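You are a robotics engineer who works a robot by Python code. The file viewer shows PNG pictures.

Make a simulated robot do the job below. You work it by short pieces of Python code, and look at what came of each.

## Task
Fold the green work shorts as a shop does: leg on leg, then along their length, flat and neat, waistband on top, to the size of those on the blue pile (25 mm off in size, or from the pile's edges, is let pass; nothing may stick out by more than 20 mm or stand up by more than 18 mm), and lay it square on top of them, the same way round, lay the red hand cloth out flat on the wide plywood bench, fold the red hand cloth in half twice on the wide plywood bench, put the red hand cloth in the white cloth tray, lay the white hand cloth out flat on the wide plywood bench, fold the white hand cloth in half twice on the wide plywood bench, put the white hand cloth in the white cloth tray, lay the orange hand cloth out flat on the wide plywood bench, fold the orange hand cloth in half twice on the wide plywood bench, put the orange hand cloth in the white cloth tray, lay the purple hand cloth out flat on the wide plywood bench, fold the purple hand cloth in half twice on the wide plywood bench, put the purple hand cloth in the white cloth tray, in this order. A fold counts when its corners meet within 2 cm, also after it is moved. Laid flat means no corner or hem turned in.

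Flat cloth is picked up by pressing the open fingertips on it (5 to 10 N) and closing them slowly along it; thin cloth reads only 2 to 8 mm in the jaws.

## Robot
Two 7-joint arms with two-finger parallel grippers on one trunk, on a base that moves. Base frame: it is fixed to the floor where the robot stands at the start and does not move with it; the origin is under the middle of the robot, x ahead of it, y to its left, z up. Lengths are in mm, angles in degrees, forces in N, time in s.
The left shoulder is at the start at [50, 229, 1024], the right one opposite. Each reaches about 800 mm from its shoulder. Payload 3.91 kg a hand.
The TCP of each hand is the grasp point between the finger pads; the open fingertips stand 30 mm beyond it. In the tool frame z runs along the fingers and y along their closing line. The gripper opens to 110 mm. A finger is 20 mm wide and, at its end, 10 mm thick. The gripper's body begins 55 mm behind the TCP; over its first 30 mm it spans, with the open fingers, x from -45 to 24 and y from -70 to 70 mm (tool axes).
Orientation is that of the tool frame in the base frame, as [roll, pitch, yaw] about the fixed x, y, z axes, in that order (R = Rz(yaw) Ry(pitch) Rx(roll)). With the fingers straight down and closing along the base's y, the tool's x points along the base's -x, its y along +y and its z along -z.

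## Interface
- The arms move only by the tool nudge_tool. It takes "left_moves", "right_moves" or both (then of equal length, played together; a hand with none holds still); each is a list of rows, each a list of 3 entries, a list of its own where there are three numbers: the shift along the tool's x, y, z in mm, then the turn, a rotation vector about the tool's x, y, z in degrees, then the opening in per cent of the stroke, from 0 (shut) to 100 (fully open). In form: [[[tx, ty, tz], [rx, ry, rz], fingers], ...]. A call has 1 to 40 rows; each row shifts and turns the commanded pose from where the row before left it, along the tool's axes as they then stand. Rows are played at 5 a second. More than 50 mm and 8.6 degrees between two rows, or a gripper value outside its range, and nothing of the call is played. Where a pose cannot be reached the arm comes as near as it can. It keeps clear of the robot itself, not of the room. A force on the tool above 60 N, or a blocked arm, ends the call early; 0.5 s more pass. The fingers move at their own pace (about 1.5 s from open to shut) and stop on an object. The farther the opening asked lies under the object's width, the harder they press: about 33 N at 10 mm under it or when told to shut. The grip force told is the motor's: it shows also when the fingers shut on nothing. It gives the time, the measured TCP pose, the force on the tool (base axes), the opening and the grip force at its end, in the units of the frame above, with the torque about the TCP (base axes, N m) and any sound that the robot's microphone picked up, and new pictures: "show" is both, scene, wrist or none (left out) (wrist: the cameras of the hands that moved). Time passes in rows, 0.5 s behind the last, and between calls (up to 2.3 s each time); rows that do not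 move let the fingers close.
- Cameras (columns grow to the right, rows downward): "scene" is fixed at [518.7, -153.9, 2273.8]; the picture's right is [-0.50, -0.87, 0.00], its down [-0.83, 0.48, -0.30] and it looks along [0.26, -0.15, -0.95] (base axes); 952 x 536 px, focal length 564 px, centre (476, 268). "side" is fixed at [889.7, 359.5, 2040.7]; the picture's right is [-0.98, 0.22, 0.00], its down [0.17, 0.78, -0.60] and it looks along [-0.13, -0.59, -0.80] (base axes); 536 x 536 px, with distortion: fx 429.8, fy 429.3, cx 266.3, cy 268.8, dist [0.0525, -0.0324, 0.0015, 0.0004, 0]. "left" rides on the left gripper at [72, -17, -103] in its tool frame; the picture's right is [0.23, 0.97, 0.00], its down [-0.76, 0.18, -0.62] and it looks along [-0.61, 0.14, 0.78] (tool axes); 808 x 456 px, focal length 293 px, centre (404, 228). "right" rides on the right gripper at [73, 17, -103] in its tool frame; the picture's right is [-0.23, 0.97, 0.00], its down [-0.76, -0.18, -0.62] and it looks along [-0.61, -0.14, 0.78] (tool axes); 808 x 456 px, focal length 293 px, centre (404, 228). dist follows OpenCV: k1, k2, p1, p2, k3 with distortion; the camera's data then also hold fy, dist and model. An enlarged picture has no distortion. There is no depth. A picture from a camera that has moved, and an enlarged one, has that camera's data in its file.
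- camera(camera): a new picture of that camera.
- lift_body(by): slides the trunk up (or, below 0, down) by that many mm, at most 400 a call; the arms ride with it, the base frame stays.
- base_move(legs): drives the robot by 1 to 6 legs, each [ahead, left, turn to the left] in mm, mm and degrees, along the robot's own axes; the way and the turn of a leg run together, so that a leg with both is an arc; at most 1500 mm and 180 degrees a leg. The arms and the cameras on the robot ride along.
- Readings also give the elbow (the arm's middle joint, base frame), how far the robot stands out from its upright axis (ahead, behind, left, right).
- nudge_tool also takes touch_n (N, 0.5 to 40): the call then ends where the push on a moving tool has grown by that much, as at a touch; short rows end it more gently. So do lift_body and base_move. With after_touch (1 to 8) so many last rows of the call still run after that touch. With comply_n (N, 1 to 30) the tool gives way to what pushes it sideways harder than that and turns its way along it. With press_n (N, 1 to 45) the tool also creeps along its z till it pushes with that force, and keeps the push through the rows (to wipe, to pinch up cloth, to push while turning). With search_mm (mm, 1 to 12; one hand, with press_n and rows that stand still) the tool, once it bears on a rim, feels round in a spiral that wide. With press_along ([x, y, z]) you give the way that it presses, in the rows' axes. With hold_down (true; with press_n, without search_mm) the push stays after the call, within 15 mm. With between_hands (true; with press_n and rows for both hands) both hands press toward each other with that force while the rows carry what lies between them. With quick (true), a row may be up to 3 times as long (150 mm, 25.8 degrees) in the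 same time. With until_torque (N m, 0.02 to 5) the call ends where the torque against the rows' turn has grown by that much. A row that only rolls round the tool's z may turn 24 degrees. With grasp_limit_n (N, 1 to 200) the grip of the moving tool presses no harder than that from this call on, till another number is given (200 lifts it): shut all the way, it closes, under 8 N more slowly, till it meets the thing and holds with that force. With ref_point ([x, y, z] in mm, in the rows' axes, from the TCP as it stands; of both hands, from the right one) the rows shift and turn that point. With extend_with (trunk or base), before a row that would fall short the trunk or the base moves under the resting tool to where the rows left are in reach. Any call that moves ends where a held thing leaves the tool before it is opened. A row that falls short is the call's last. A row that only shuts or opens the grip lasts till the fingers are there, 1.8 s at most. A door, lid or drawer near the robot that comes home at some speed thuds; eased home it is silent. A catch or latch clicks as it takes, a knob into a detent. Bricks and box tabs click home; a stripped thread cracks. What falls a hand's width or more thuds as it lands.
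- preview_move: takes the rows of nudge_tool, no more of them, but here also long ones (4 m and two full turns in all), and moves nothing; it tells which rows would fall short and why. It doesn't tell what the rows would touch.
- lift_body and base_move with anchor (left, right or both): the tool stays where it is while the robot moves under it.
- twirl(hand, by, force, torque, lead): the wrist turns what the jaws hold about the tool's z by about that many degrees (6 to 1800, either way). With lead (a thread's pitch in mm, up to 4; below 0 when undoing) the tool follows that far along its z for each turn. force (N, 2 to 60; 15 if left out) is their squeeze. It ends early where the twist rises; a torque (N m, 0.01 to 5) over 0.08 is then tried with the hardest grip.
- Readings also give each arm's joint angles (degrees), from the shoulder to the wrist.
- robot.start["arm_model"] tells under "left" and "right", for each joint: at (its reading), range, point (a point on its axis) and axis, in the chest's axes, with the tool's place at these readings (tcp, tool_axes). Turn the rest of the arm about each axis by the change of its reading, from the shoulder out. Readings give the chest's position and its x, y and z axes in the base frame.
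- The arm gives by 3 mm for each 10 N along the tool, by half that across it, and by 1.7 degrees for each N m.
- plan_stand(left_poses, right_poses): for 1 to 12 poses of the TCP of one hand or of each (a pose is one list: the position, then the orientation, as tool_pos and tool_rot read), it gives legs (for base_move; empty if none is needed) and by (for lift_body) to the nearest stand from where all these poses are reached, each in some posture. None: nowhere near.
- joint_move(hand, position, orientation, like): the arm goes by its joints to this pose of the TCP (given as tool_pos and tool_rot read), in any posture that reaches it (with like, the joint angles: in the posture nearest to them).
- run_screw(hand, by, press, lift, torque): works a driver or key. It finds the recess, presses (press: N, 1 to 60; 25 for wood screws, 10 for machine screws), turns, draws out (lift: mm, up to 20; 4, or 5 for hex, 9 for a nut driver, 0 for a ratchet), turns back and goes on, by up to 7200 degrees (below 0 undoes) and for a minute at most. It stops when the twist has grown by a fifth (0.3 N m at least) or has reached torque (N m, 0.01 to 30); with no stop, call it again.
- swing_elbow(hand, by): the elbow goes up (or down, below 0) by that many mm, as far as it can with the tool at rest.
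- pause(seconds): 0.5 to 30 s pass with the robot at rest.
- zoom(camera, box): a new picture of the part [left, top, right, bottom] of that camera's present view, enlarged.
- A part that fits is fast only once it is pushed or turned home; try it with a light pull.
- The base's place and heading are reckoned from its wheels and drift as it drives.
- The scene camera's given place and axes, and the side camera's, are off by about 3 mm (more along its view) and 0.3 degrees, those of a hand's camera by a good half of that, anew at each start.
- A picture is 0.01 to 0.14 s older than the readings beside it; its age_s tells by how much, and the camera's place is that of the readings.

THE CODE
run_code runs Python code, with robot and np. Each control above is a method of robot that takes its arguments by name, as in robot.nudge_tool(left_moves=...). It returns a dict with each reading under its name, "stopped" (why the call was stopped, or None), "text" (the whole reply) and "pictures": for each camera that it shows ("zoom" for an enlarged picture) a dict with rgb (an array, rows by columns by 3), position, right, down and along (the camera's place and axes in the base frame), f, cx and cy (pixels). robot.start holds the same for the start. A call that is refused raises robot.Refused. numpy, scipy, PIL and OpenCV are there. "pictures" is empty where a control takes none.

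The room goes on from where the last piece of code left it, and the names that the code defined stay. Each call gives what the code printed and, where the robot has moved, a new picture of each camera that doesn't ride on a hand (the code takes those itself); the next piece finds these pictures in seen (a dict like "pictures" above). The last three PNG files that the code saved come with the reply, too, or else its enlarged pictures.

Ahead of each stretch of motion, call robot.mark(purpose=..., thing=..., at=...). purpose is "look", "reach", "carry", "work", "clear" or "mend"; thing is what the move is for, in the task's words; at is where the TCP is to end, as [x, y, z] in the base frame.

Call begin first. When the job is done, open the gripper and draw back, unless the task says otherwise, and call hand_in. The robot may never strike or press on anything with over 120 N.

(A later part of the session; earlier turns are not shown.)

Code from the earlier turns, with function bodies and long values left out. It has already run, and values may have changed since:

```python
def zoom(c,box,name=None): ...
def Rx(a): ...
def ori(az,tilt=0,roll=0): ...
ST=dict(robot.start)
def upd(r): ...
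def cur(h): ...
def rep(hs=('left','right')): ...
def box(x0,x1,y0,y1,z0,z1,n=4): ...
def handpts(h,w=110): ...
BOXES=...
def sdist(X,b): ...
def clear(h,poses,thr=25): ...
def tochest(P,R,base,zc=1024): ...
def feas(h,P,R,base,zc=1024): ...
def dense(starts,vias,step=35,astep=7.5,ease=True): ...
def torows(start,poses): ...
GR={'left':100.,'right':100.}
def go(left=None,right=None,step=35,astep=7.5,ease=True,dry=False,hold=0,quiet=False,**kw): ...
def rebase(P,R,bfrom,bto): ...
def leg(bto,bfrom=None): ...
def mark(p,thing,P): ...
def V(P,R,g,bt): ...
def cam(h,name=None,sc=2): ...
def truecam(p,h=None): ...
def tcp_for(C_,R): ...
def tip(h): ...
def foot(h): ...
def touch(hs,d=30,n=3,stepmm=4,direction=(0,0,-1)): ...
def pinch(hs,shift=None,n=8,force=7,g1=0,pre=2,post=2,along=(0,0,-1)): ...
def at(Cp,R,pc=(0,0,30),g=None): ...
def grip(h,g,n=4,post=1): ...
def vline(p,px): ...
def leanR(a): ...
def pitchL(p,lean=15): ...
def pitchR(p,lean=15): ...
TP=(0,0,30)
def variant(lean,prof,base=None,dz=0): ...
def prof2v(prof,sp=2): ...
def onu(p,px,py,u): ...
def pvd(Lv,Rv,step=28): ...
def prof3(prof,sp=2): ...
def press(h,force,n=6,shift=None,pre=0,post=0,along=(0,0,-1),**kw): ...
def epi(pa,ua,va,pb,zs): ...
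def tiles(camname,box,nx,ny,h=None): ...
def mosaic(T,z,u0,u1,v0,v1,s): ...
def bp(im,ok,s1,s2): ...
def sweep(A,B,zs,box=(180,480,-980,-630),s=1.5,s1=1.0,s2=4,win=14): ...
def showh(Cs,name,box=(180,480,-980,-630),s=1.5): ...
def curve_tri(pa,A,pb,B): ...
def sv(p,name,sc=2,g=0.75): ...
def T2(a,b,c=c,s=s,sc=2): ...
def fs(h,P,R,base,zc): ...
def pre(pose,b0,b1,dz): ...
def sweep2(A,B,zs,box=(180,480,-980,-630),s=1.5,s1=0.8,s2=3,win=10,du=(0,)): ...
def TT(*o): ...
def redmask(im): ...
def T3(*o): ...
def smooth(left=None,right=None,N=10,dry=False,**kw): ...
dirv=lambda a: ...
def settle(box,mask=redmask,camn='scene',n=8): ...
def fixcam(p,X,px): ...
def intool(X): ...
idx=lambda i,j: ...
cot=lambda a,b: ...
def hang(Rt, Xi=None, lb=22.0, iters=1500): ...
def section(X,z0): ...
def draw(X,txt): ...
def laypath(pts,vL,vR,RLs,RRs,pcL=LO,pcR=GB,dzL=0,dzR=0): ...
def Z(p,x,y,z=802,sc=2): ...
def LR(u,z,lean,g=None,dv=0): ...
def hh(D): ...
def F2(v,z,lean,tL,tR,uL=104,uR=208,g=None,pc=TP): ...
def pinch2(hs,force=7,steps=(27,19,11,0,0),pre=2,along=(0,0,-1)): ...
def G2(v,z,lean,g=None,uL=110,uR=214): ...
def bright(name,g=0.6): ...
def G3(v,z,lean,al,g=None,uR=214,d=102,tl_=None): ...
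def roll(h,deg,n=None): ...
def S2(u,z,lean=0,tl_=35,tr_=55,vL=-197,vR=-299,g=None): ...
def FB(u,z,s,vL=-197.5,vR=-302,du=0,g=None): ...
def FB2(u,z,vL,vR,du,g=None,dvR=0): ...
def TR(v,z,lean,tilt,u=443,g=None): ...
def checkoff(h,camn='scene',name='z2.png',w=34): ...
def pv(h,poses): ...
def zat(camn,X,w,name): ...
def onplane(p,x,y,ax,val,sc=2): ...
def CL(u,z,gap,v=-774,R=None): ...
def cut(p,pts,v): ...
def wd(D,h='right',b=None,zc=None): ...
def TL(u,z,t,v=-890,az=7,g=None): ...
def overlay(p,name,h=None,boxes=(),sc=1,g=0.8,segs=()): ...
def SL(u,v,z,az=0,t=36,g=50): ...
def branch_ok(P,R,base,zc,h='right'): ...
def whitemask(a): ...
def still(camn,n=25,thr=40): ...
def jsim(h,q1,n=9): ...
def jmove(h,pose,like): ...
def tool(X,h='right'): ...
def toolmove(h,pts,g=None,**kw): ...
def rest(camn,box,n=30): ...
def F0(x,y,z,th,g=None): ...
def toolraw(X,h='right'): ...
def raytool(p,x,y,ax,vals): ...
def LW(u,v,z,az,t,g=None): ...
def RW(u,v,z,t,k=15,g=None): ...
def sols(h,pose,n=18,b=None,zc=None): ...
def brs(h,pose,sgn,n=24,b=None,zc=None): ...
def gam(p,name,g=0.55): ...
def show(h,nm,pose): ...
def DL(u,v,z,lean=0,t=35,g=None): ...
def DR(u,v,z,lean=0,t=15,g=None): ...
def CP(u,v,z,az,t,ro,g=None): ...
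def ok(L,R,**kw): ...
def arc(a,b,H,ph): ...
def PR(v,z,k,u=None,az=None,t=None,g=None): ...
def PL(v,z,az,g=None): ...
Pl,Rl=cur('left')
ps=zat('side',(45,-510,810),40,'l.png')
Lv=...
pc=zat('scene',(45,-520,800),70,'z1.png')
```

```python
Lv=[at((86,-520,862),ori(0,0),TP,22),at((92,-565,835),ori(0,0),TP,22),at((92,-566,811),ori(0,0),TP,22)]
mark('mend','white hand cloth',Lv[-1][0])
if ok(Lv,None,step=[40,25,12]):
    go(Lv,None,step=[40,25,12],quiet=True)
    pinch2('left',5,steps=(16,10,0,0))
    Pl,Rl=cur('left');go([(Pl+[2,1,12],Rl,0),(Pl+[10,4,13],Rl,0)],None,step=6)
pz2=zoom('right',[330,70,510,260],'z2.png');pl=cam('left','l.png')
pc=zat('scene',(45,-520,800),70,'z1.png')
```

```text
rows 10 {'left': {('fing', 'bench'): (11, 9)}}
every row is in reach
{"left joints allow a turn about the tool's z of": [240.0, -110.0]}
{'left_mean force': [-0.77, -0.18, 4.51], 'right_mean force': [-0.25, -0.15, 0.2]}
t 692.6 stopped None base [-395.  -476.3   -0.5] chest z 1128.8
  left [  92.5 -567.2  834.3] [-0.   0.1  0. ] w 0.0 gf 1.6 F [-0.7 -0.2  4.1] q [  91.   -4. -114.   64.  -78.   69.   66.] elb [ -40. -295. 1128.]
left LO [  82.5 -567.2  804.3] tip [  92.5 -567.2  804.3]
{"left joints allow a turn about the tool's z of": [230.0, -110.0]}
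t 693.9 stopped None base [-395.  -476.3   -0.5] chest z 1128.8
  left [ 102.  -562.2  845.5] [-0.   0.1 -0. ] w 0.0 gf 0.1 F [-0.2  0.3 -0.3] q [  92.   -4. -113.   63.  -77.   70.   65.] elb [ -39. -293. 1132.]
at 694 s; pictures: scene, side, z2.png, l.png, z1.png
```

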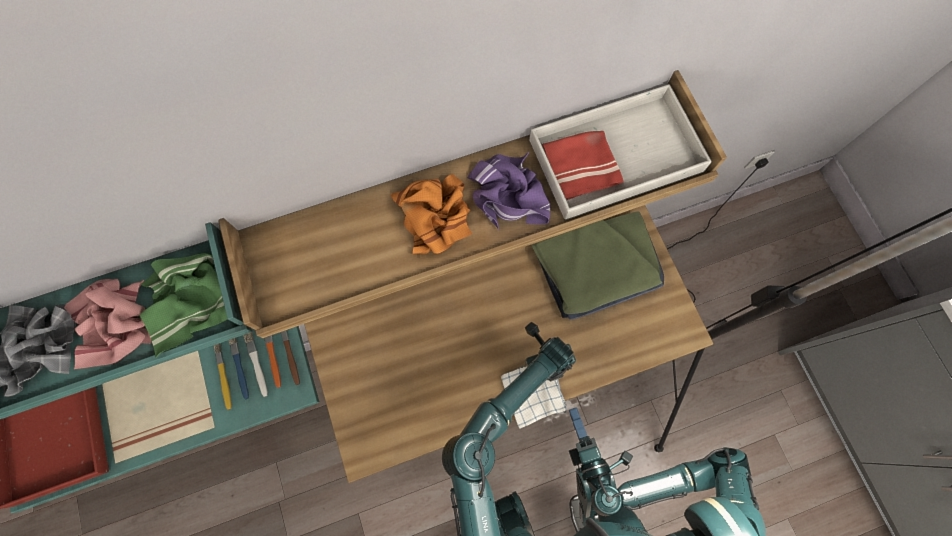

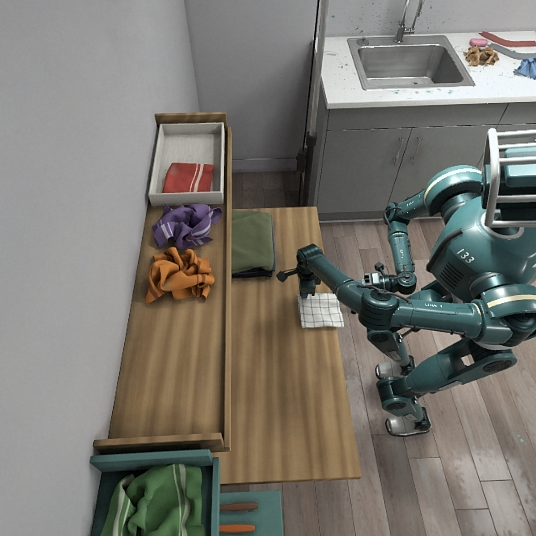

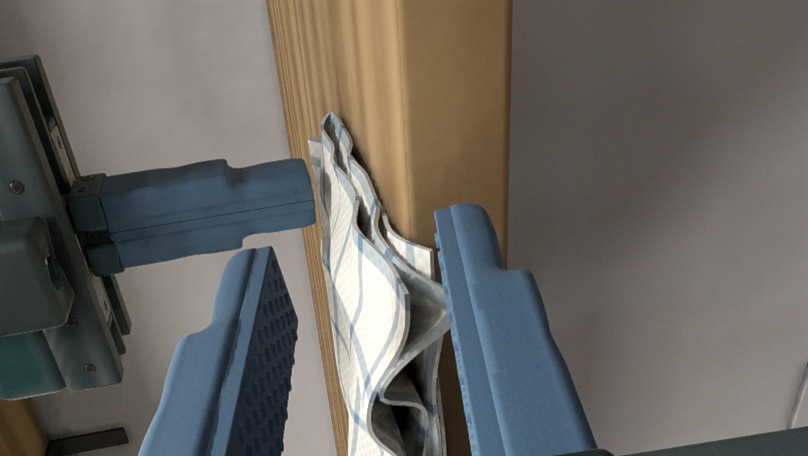

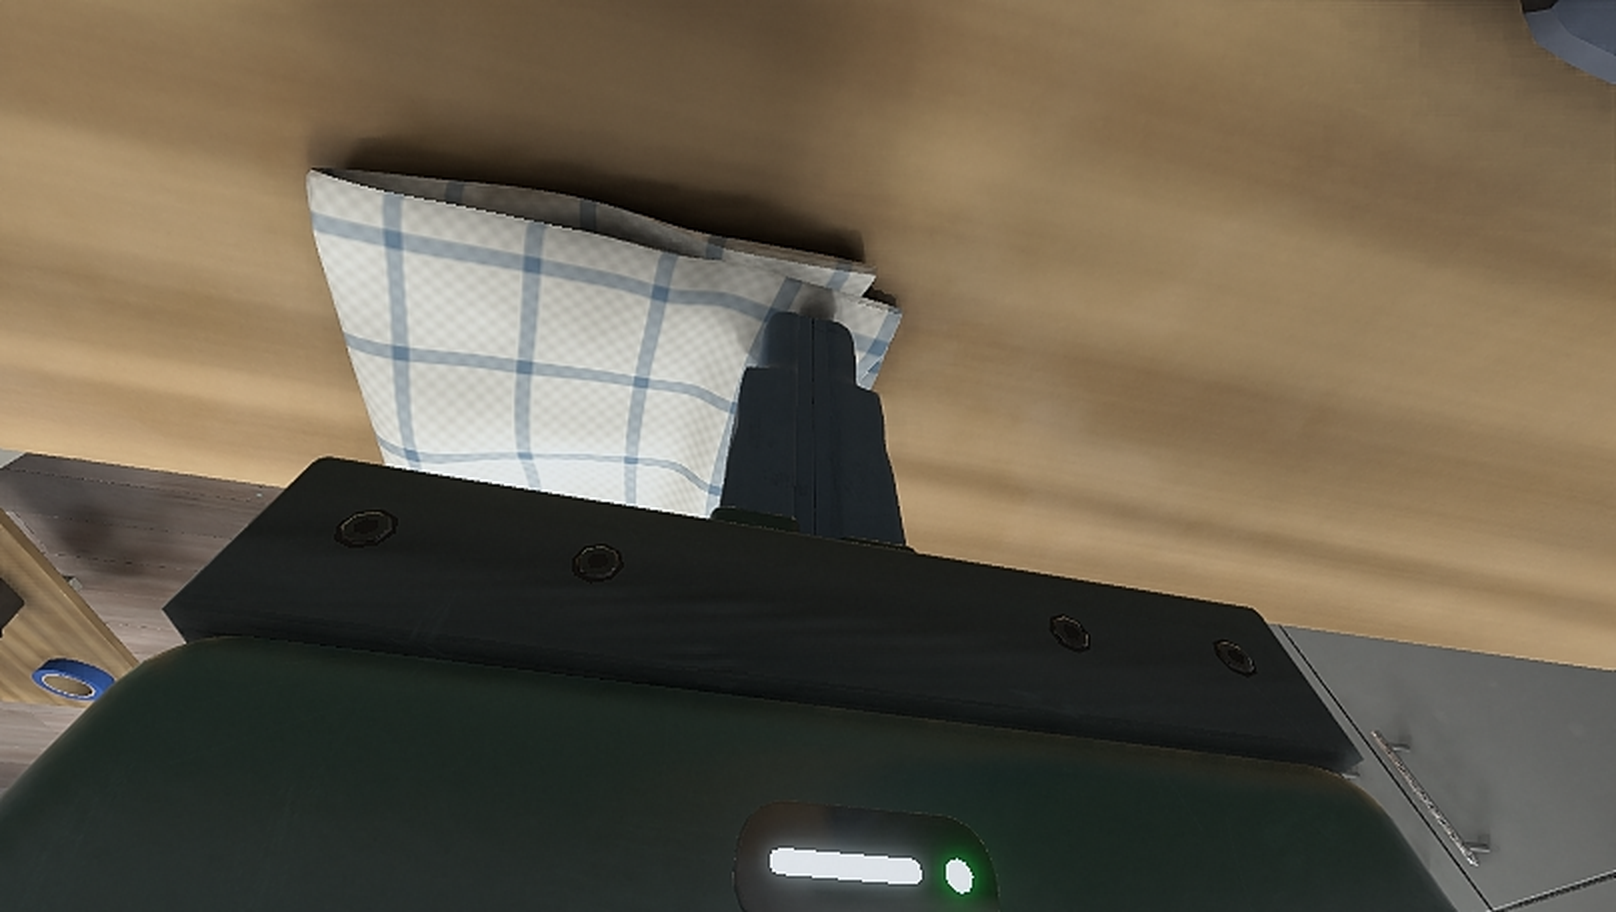

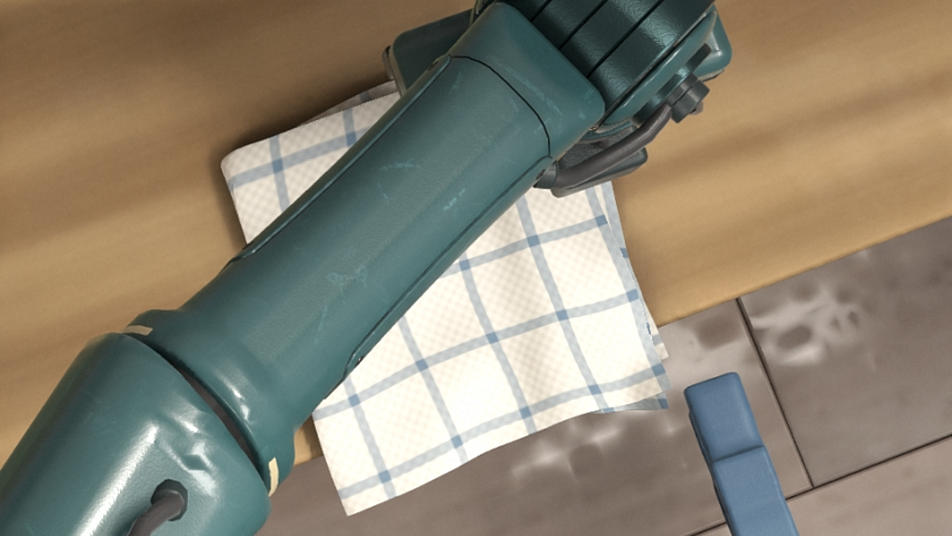

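```python
Lv=[at((95,-545,860),ori(0,0),TP,5),at((40,-380,920),ori(-10,12),TP,15),at((10,-215,990),ori(-20,28),TP,25)]
Rv=[(*cur('right'),35),CP(-42,-555,812,0,85,88,42),CP(-40,-521,807,0,87,90,42)]
mark('reach','white hand cloth',CP(-3,-520,805,0,87,90)[0])
if ok(Lv,Rv,step=[25,40,40]): go(Lv,Rv,step=[25,40,40])
pz2=zoom('right',[310,90,510,280],'z2.png')
pc=zat('scene',(45,-520,800),70,'z1.png')
```

```text
rows 13 {'left': {('fing', 'bench'): (24, 0)}, 'right': {}}
right hand would fall short: row 7 (row 7: the arm would meet the robot's body; short by 5.0 mm and 1.0 degrees; no clear posture reaches the last pose from here; it does with the base -71.0 mm ahead and 71.0 to the left; it does with the tool turned by [-2.0, -10.0, -11.0] degrees about the base axes; with extend_with the robot looks for a place from which the rows are in reach)
at 694 s; pictures: scene, side, z2.png, z1.png
```

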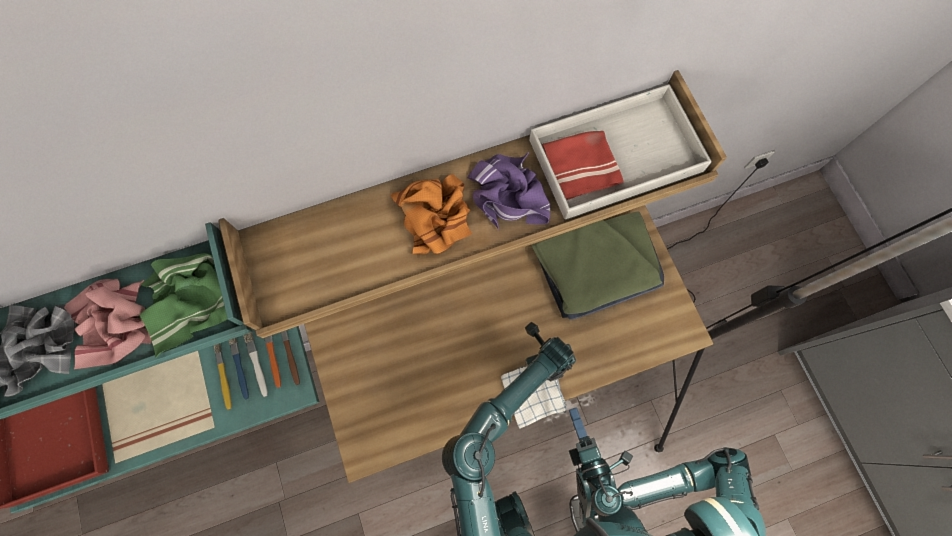

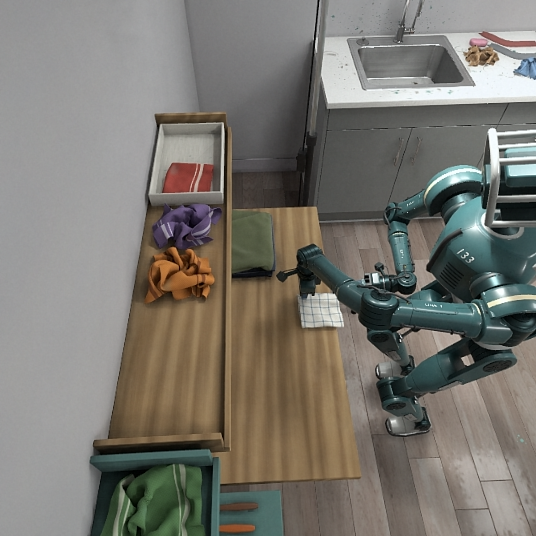

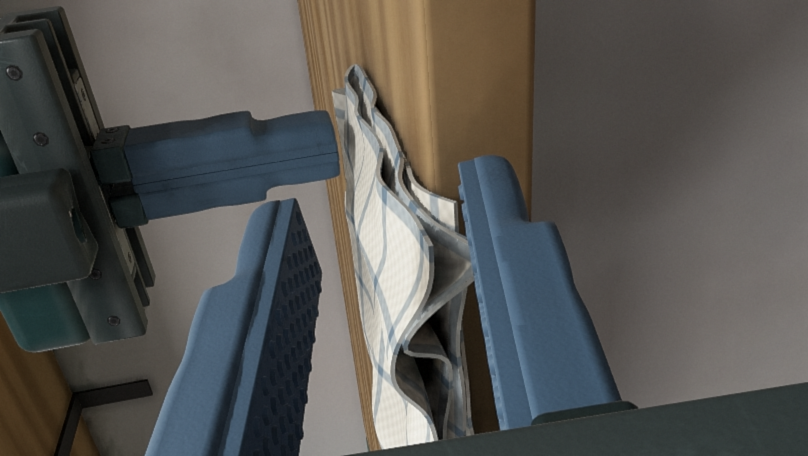

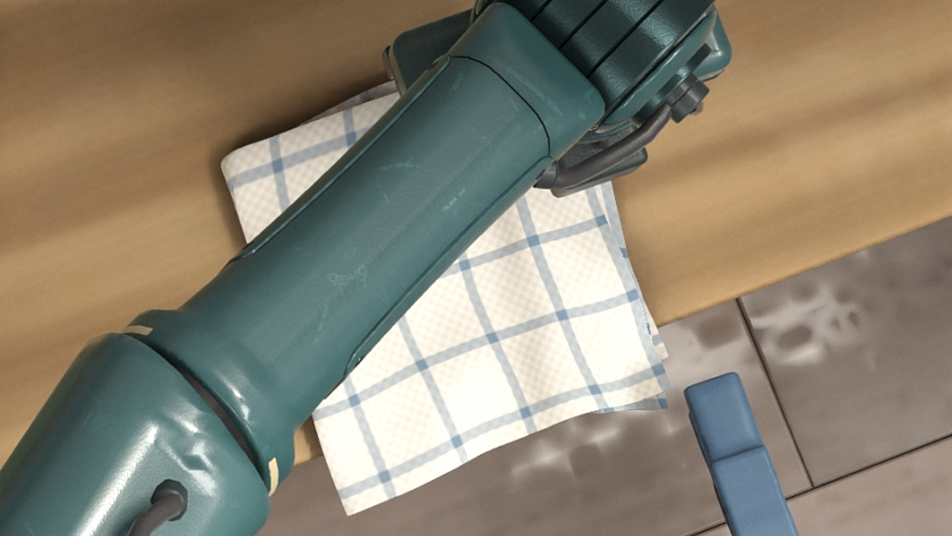

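```python
Rv=[CP(-26,-586,806,-1,83,86,44),CP(-14,-560,806,0,85,90,44),CP(-5,-521,806,0,86,90,44)]
if ok(Lv,Rv,step=[25,30,30]): go(Lv,Rv,step=[25,30,30])
pz2=zoom('right',[310,90,510,280],'z2.png')
pc=zat('scene',(45,-520,800),70,'z1.png')
```

```text
rows 16 {'left': {('fing', 'bench'): (24, 0)}, 'right': {('fing', 'bench'): (7, 15)}}
every row is in reach
{"left joints allow a turn about the tool's z of": [200.0, -140.0], "right joints allow a turn about the tool's z of": [90.0, -190.0]}
t 698.4 stopped None base [-395.  -476.3   -0.5] chest z 1129.6
  left [  -3.2 -210.7 1016.2] [-19.7  28.    0.2] w 28.1 gf 0.2 F [-0.9  0.3 -0.8] q [ 128.   84. -117.  133.  -94.   71.   31.] elb [-299.   54. 1154.]
  right [ -35.3 -522.   808. ] [-0.2 85.8 89.9] w 48.6 gf 0.0 F [-0.4 -0.3  0.2] q [ 17.  22. -85. 109. -67. -84.   1.] elb [-263. -809.  848.]
at 698 s; pictures: scene, side, z2.png, z1.png
```

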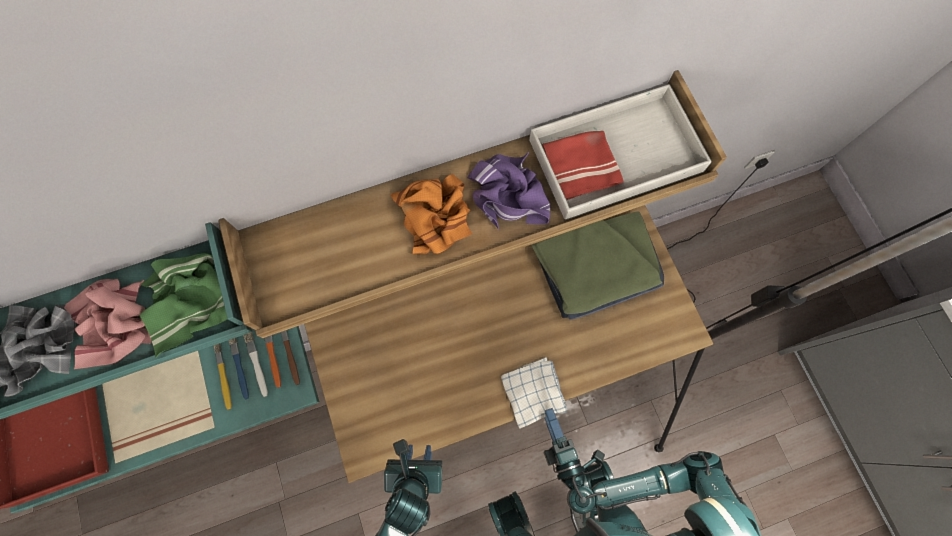

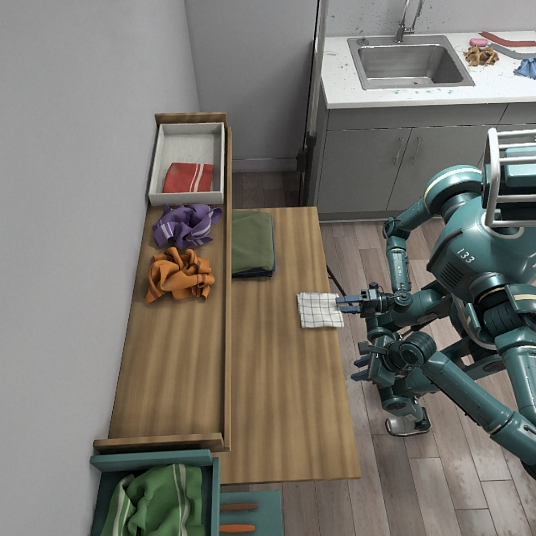

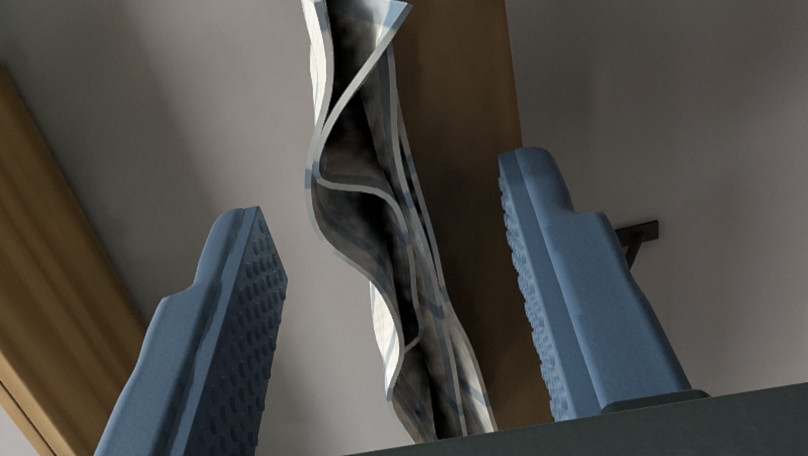

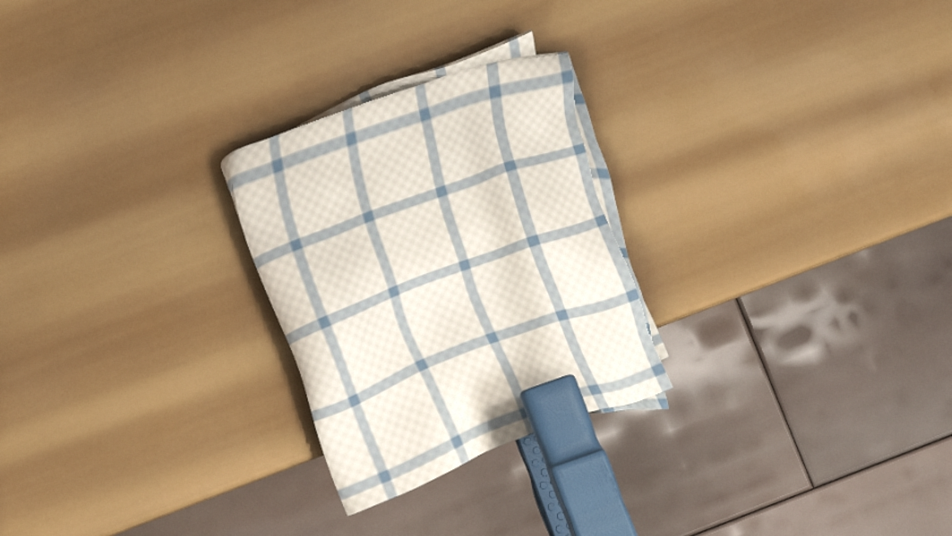

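```python
P_,R_=cur('right')
go(None,[(P_+[2.3,12,-1],R_,30),(P_+[2.3,12,-2],R_,16)],step=8,quiet=True)
r_=upd(robot.nudge_tool(right_moves=[[[0,0,0],[0,0,0],0]]*2));GR['right']=0;rep(['right']);print(tip('right'))
pz2=zoom('right',[310,60,510,250],'z2.png')
pc=zat('scene',(45,-520,800),70,'z1.png')
```

```text
{"right joints allow a turn about the tool's z of": [90.0, -200.0]}
t 704.7 stopped None base [-395.  -476.3   -0.5] chest z 1129.1
  right [ -32.6 -510.3  806. ] [-0.2 85.8 89.9] w 4.8 gf 5.9 F [-0.2 -0.1  0.6] q [ 18.  20. -86. 107. -66. -85.   1.] elb [-257. -797.  846.]
[  -2.6 -510.5  803.8]
at 705 s; pictures: scene, side, z2.png, z1.png
```

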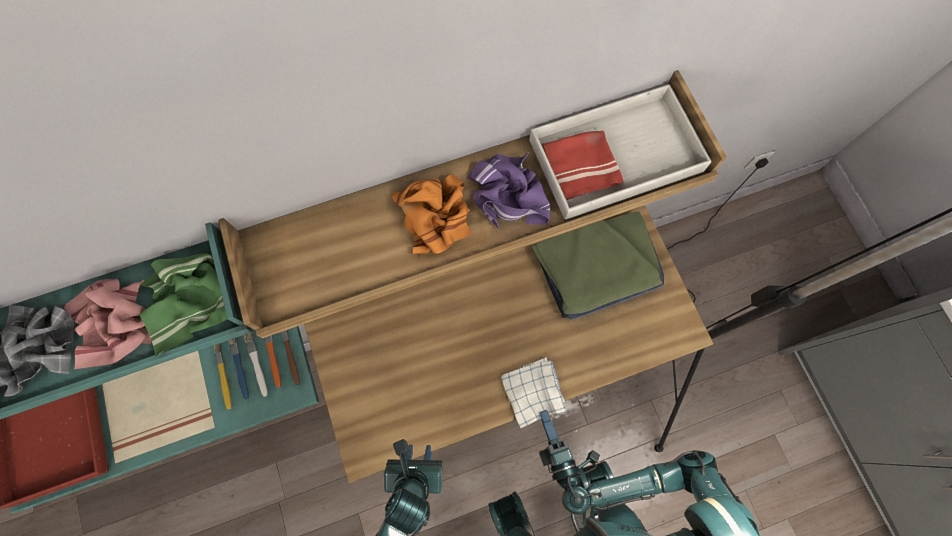

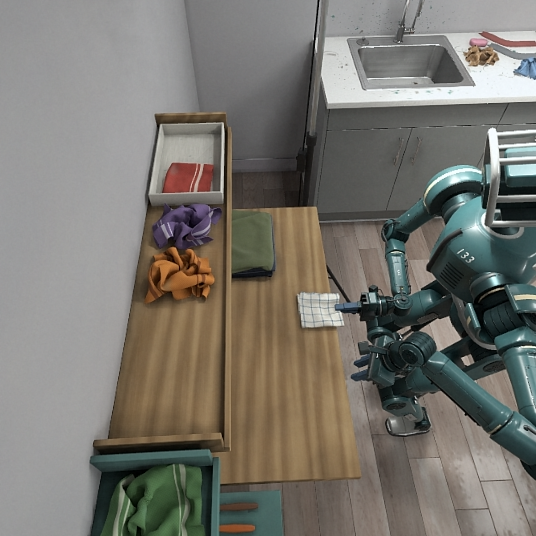

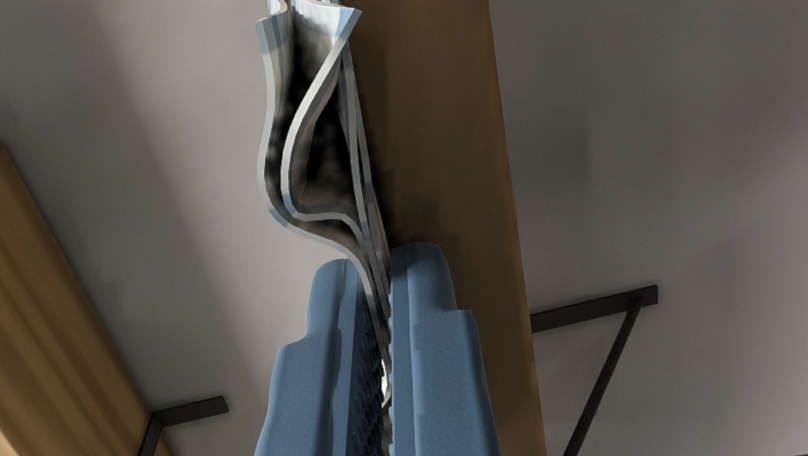

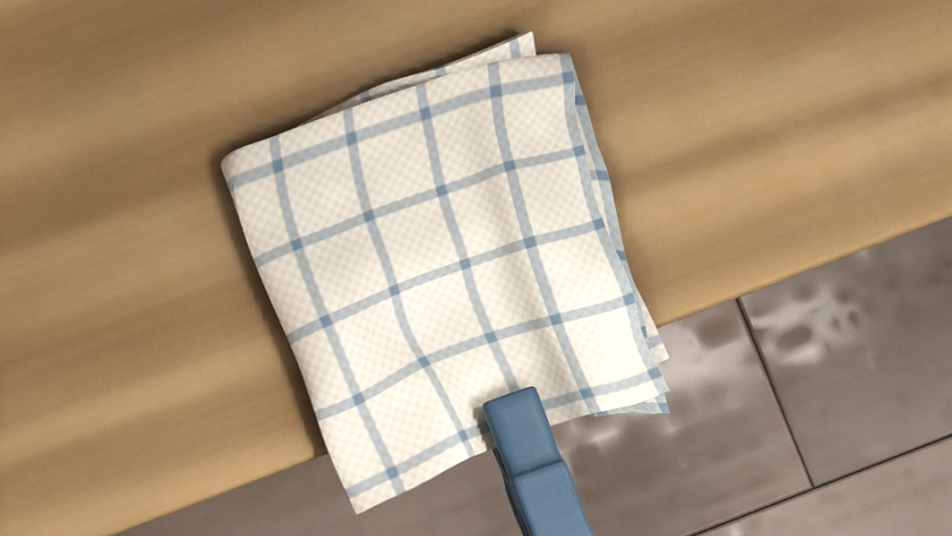

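```python
r_=upd(robot.nudge_tool(right_moves=[[[0,0,0],[0,0,0],0]]));print(ST['right_gripper_width'],ST['right_grasp_force'])
print(BOXES)
for nm,p in [('a',CP(60,-640,1010,15,76,90)),('b',CP(100,-800,1150,20,66,90)),('c',CP(140,-890,1270,12,60,90))]:
    print(nm,brs('right',p,-1))
```

```text
4.8 6.1
{'shelf': ([320, -1015, 1140], [560, 12, 1155]), 'sideL': ([331, -2, 1140], [560, 12, 1230]), 'sideR': ([331, -1015, 1140], [560, -1000, 1230]), 'wall': ([556, -2000, 0], [700, 2000, 2500]), 'bench': ([0, -1000, 770], [560, 0, 800]), 'tealshelf': ([325, 25, 1130], [560, 800, 1230]), 'pole': ([15, -1172, 0], [60, -1127, 2000]), 'pile': ([191, -965, 800], [479, -640, 865]), 'lip': ([320, -1015, 1140], [333, 12, 1170]), 'trayF': ([341, -982, 1165], [348, -658, 1215]), 'trayB': ([537, -982, 1165], [544, -658, 1215]), 'trayL': ([341, -665, 1165], [544, -658, 1215]), 'trayR': ([341, -982, 1165], [544, -976, 1215]), 'trayfloor': ([341, -982, 1160], [544, -658, 1176]), 'purple': ([362, -640, 1160], [520, -500, 1222]), 'orange': ([365, -490, 1160], [530, -320, 1222])}
a []
b [(0, [45, 24, 22, 123, 50, -110, -96]), (15, [40, 36, 17, 123, 59, -99, -88]), (30, [36, 49, 12, 123, 66, -87, -82]), (45, [32, 61, 8, 123, 72, -74, -77]), (60, [28, 74, 4, 123, 77, -61, -73]), (75, [28, 87, -3, 123, 82, -48, -70])]
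c [(0, [76, 35, 8, 92, 45, -114, -97]), (15, [75, 46, -2, 92, 58, -105, -90]), (30, [77, 57, -14, 92, 69, -95, -85]), (45, [86, 66, -33, 92, 79, -85, -82]), (60, [110, 73, -65, 92, 89, -74, -81]), (75, [148, 74, -113, 92, 100, -63, -82])]
at 705 s; pictures: scene, side
```

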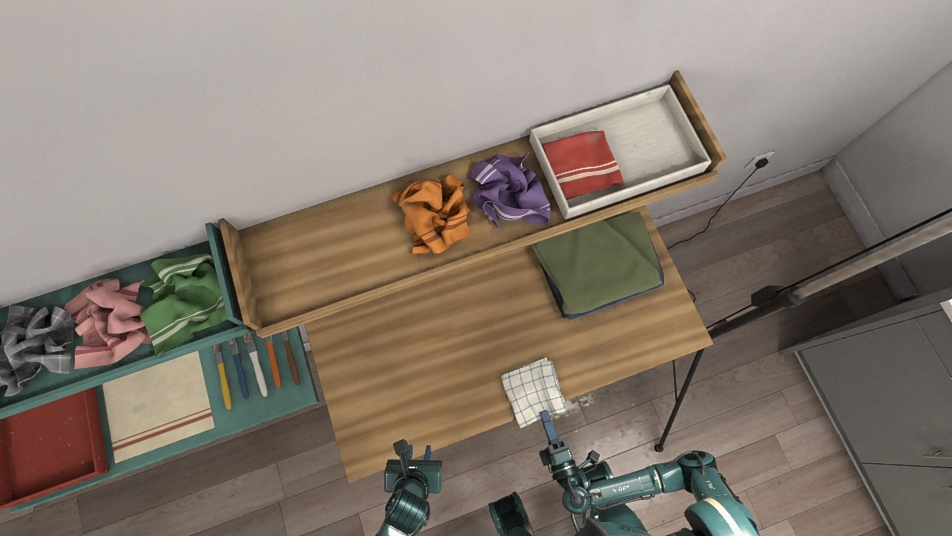

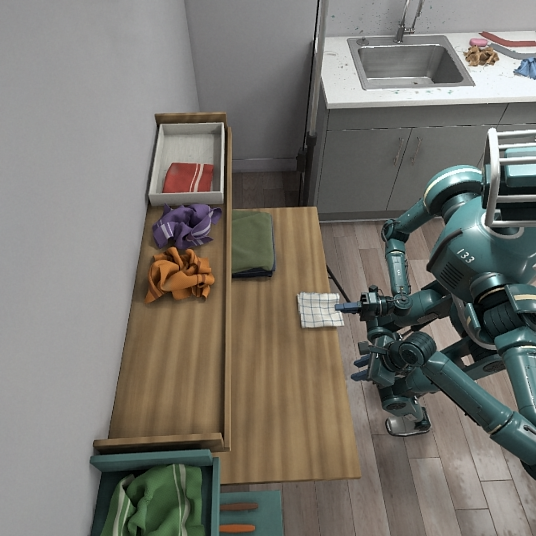

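```python
r_=upd(robot.nudge_tool(right_moves=[[[0,0,0],[0,0,0],9]]))
r_=upd(robot.nudge_tool(right_moves=[[[0,0,0],[0,0,0],0]]*2));print(ST['right_gripper_width'],ST['right_grasp_force'])
Rv=[CP(4,-514,850,2,85,90),CP(40,-560,920,10,82,90),CP(85,-700,1000,18,76,90),CP(105,-830,1100,20,68,90),CP(112,-880,1200,14,62,90)]
D=go(None,Rv,step=[20,35,40,40,40],dry=True);print(wd(D))
```

```text
4.1 33.4
rows 18 {'right': {('fing', 'bench'): (4, 0)}}
every row is in reach
[381, 365, 347, 320, 291, 267, 250, 240, 240, 246, 257, 274, 295, 319, 339, 360, 382, 390]
at 707 s; pictures: scene, side
```

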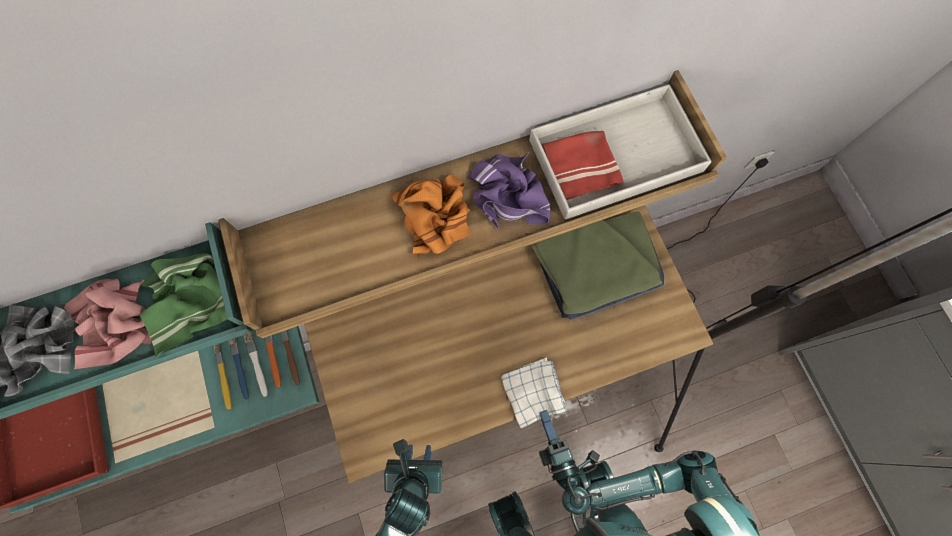

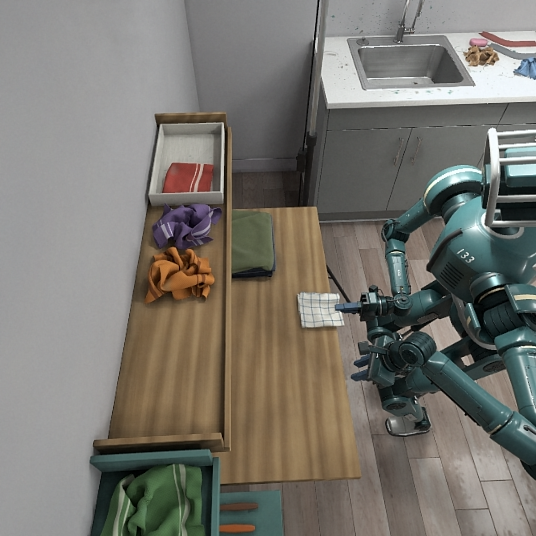

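```python
Rv=[CP(12,-512,850,1,84,90),CP(75,-525,925,3,80,90),CP(150,-590,1010,8,75,90),CP(180,-720,1090,12,70,90),CP(178,-830,1160,12,66,90),CP(172,-870,1205,10,63,90)]
D=go(None,Rv,step=[20,32,36,36,36,36],dry=True);print(wd(D))
mark('carry','white hand cloth',TL(420,1187,45,-890,3)[0])
if ok(None,Rv,step=[20,32,36,36,36,36]): go(None,Rv,step=[20,32,36,36,36,36])
pr=cam('right','r.png');ps=zat('side',(190,-870,1140),30,'z2.png')
```

```text
rows 21 {'right': {('fing', 'bench'): (3, 0)}}
every row is in reach
[381, 367, 352, 337, 325, 316, 310, 306, 305, 305, 305, 308, 315, 323, 333, 344, 359, 377, 395, 413, 420]
rows 21 {'right': {('fing', 'bench'): (3, 0)}}
every row is in reach
{"right joints allow a turn about the tool's z of": [290.0, -100.0]}
t 711.5 stopped None base [-395.  -476.3   -0.5] chest z 1128.7
  right [ 144.1 -875.3 1218.9] [ 9.9 63.1 90. ] w 4.1 gf 33.2 F [ 0.1 -0.1 -0.1] q [ 71.  67. -30. 102.  71. -72. -74.] elb [-223. -992. 1102.]
at 712 s; pictures: scene, side, r.png, z2.png
```

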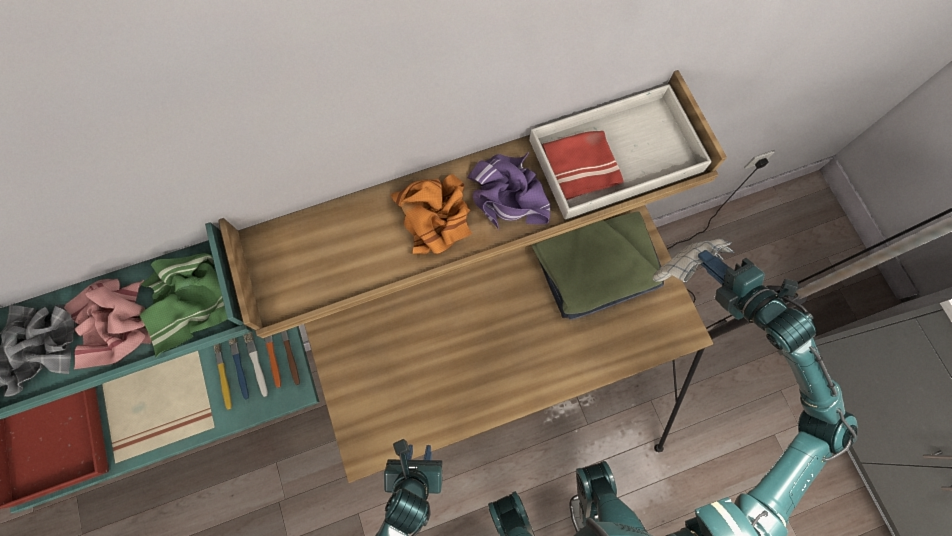

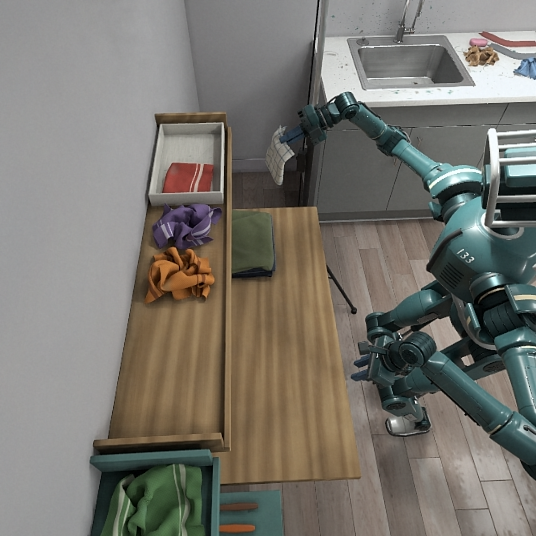

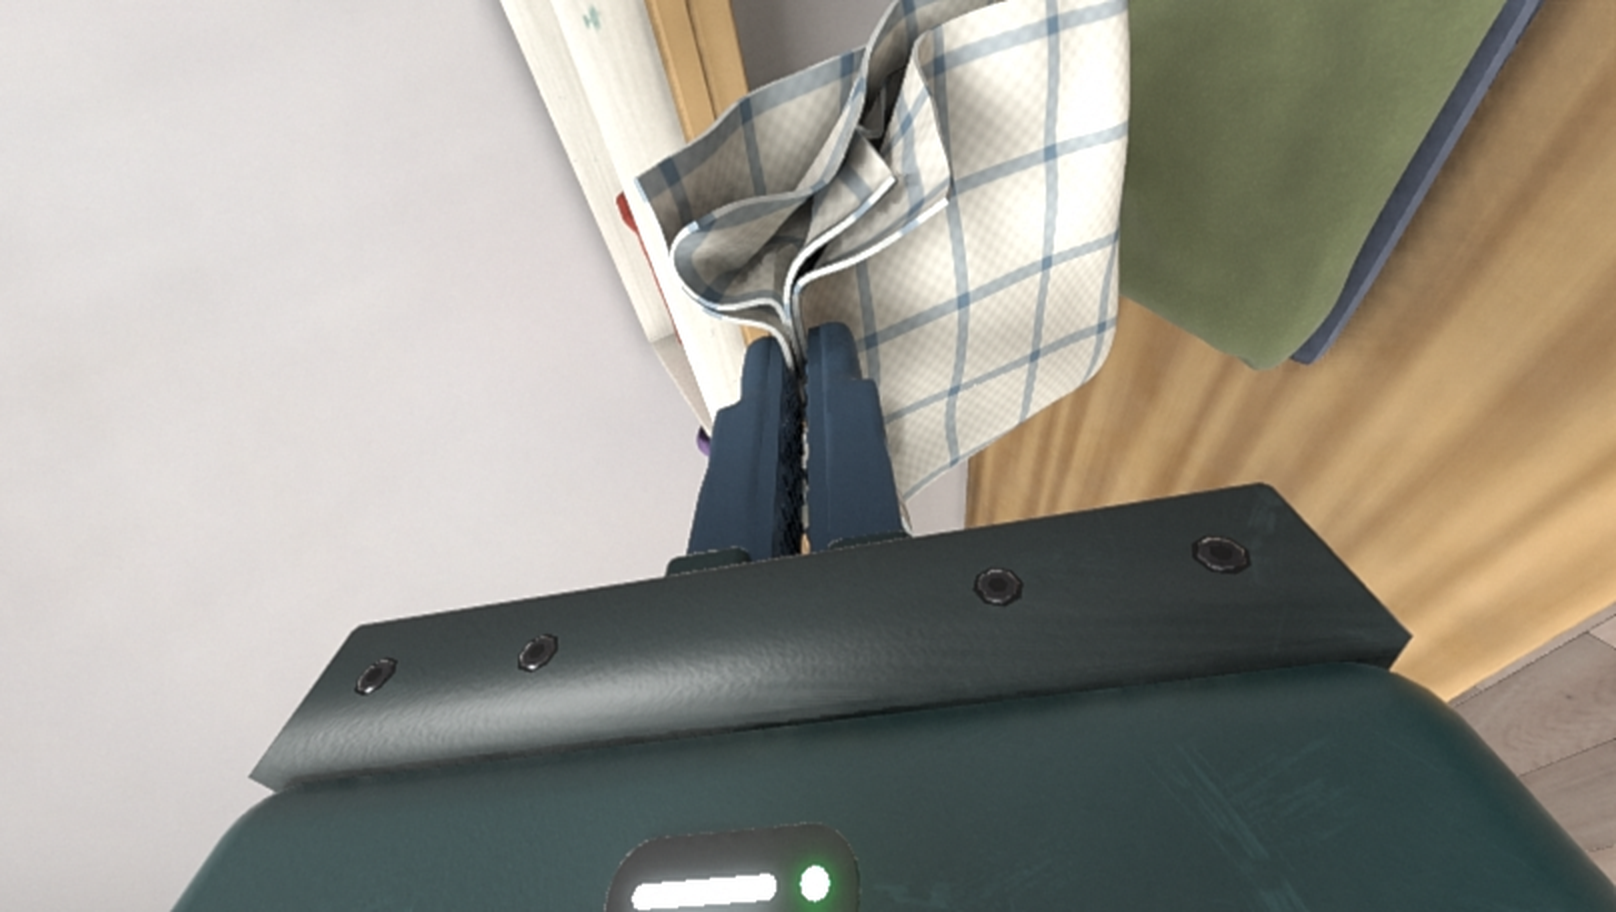

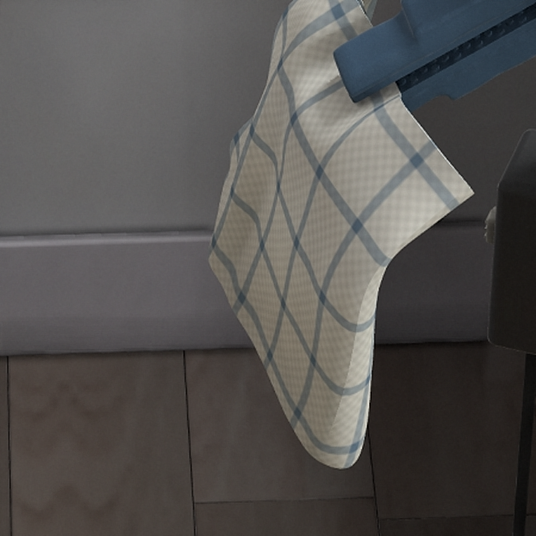

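```python
r_=upd(robot.lift_body(by=150));rep(['right'])
r_=upd(robot.base_move(legs=[leg((-262,-495,0))]));rep()
pr=cam('right','r.png');ps=zat('side',(310,-880,1290),32,'z2.png');pc=zat('scene',(360,-880,1260),90,'z1.png')
```

```text
t 714.5 stopped None base [-395.  -476.3   -0.5] chest z 1278.2
  right [ 144.2 -874.6 1367.9] [10.  63.2 90. ] w 4.1 gf 32.6 F [-0.3 -0.2 -0.1] q [ 71.  68. -31. 102.  72. -71. -73.] elb [-225. -993. 1253.]
t 716.4 stopped None base [-264.2 -496.8    0.3] chest z 1278.3
  left [ 123.7 -226.2 1166.2] [-19.2  28.    0.2] w 28.1 gf 0.1 F [-0.8  0.3 -0.9] q [ 129.   84. -118.  133.  -94.   71.   31.] elb [-174.   36. 1304.]
  right [ 276.9 -888.8 1368.5] [10.4 63.2 90. ] w 4.1 gf 32.6 F [-0.1 -0.3 -0.1] q [ 72.  67. -31. 102.  72. -71. -73.] elb [  -90. -1010.  1254.]
at 717 s; pictures: scene, side, r.png, z2.png, z1.png
```

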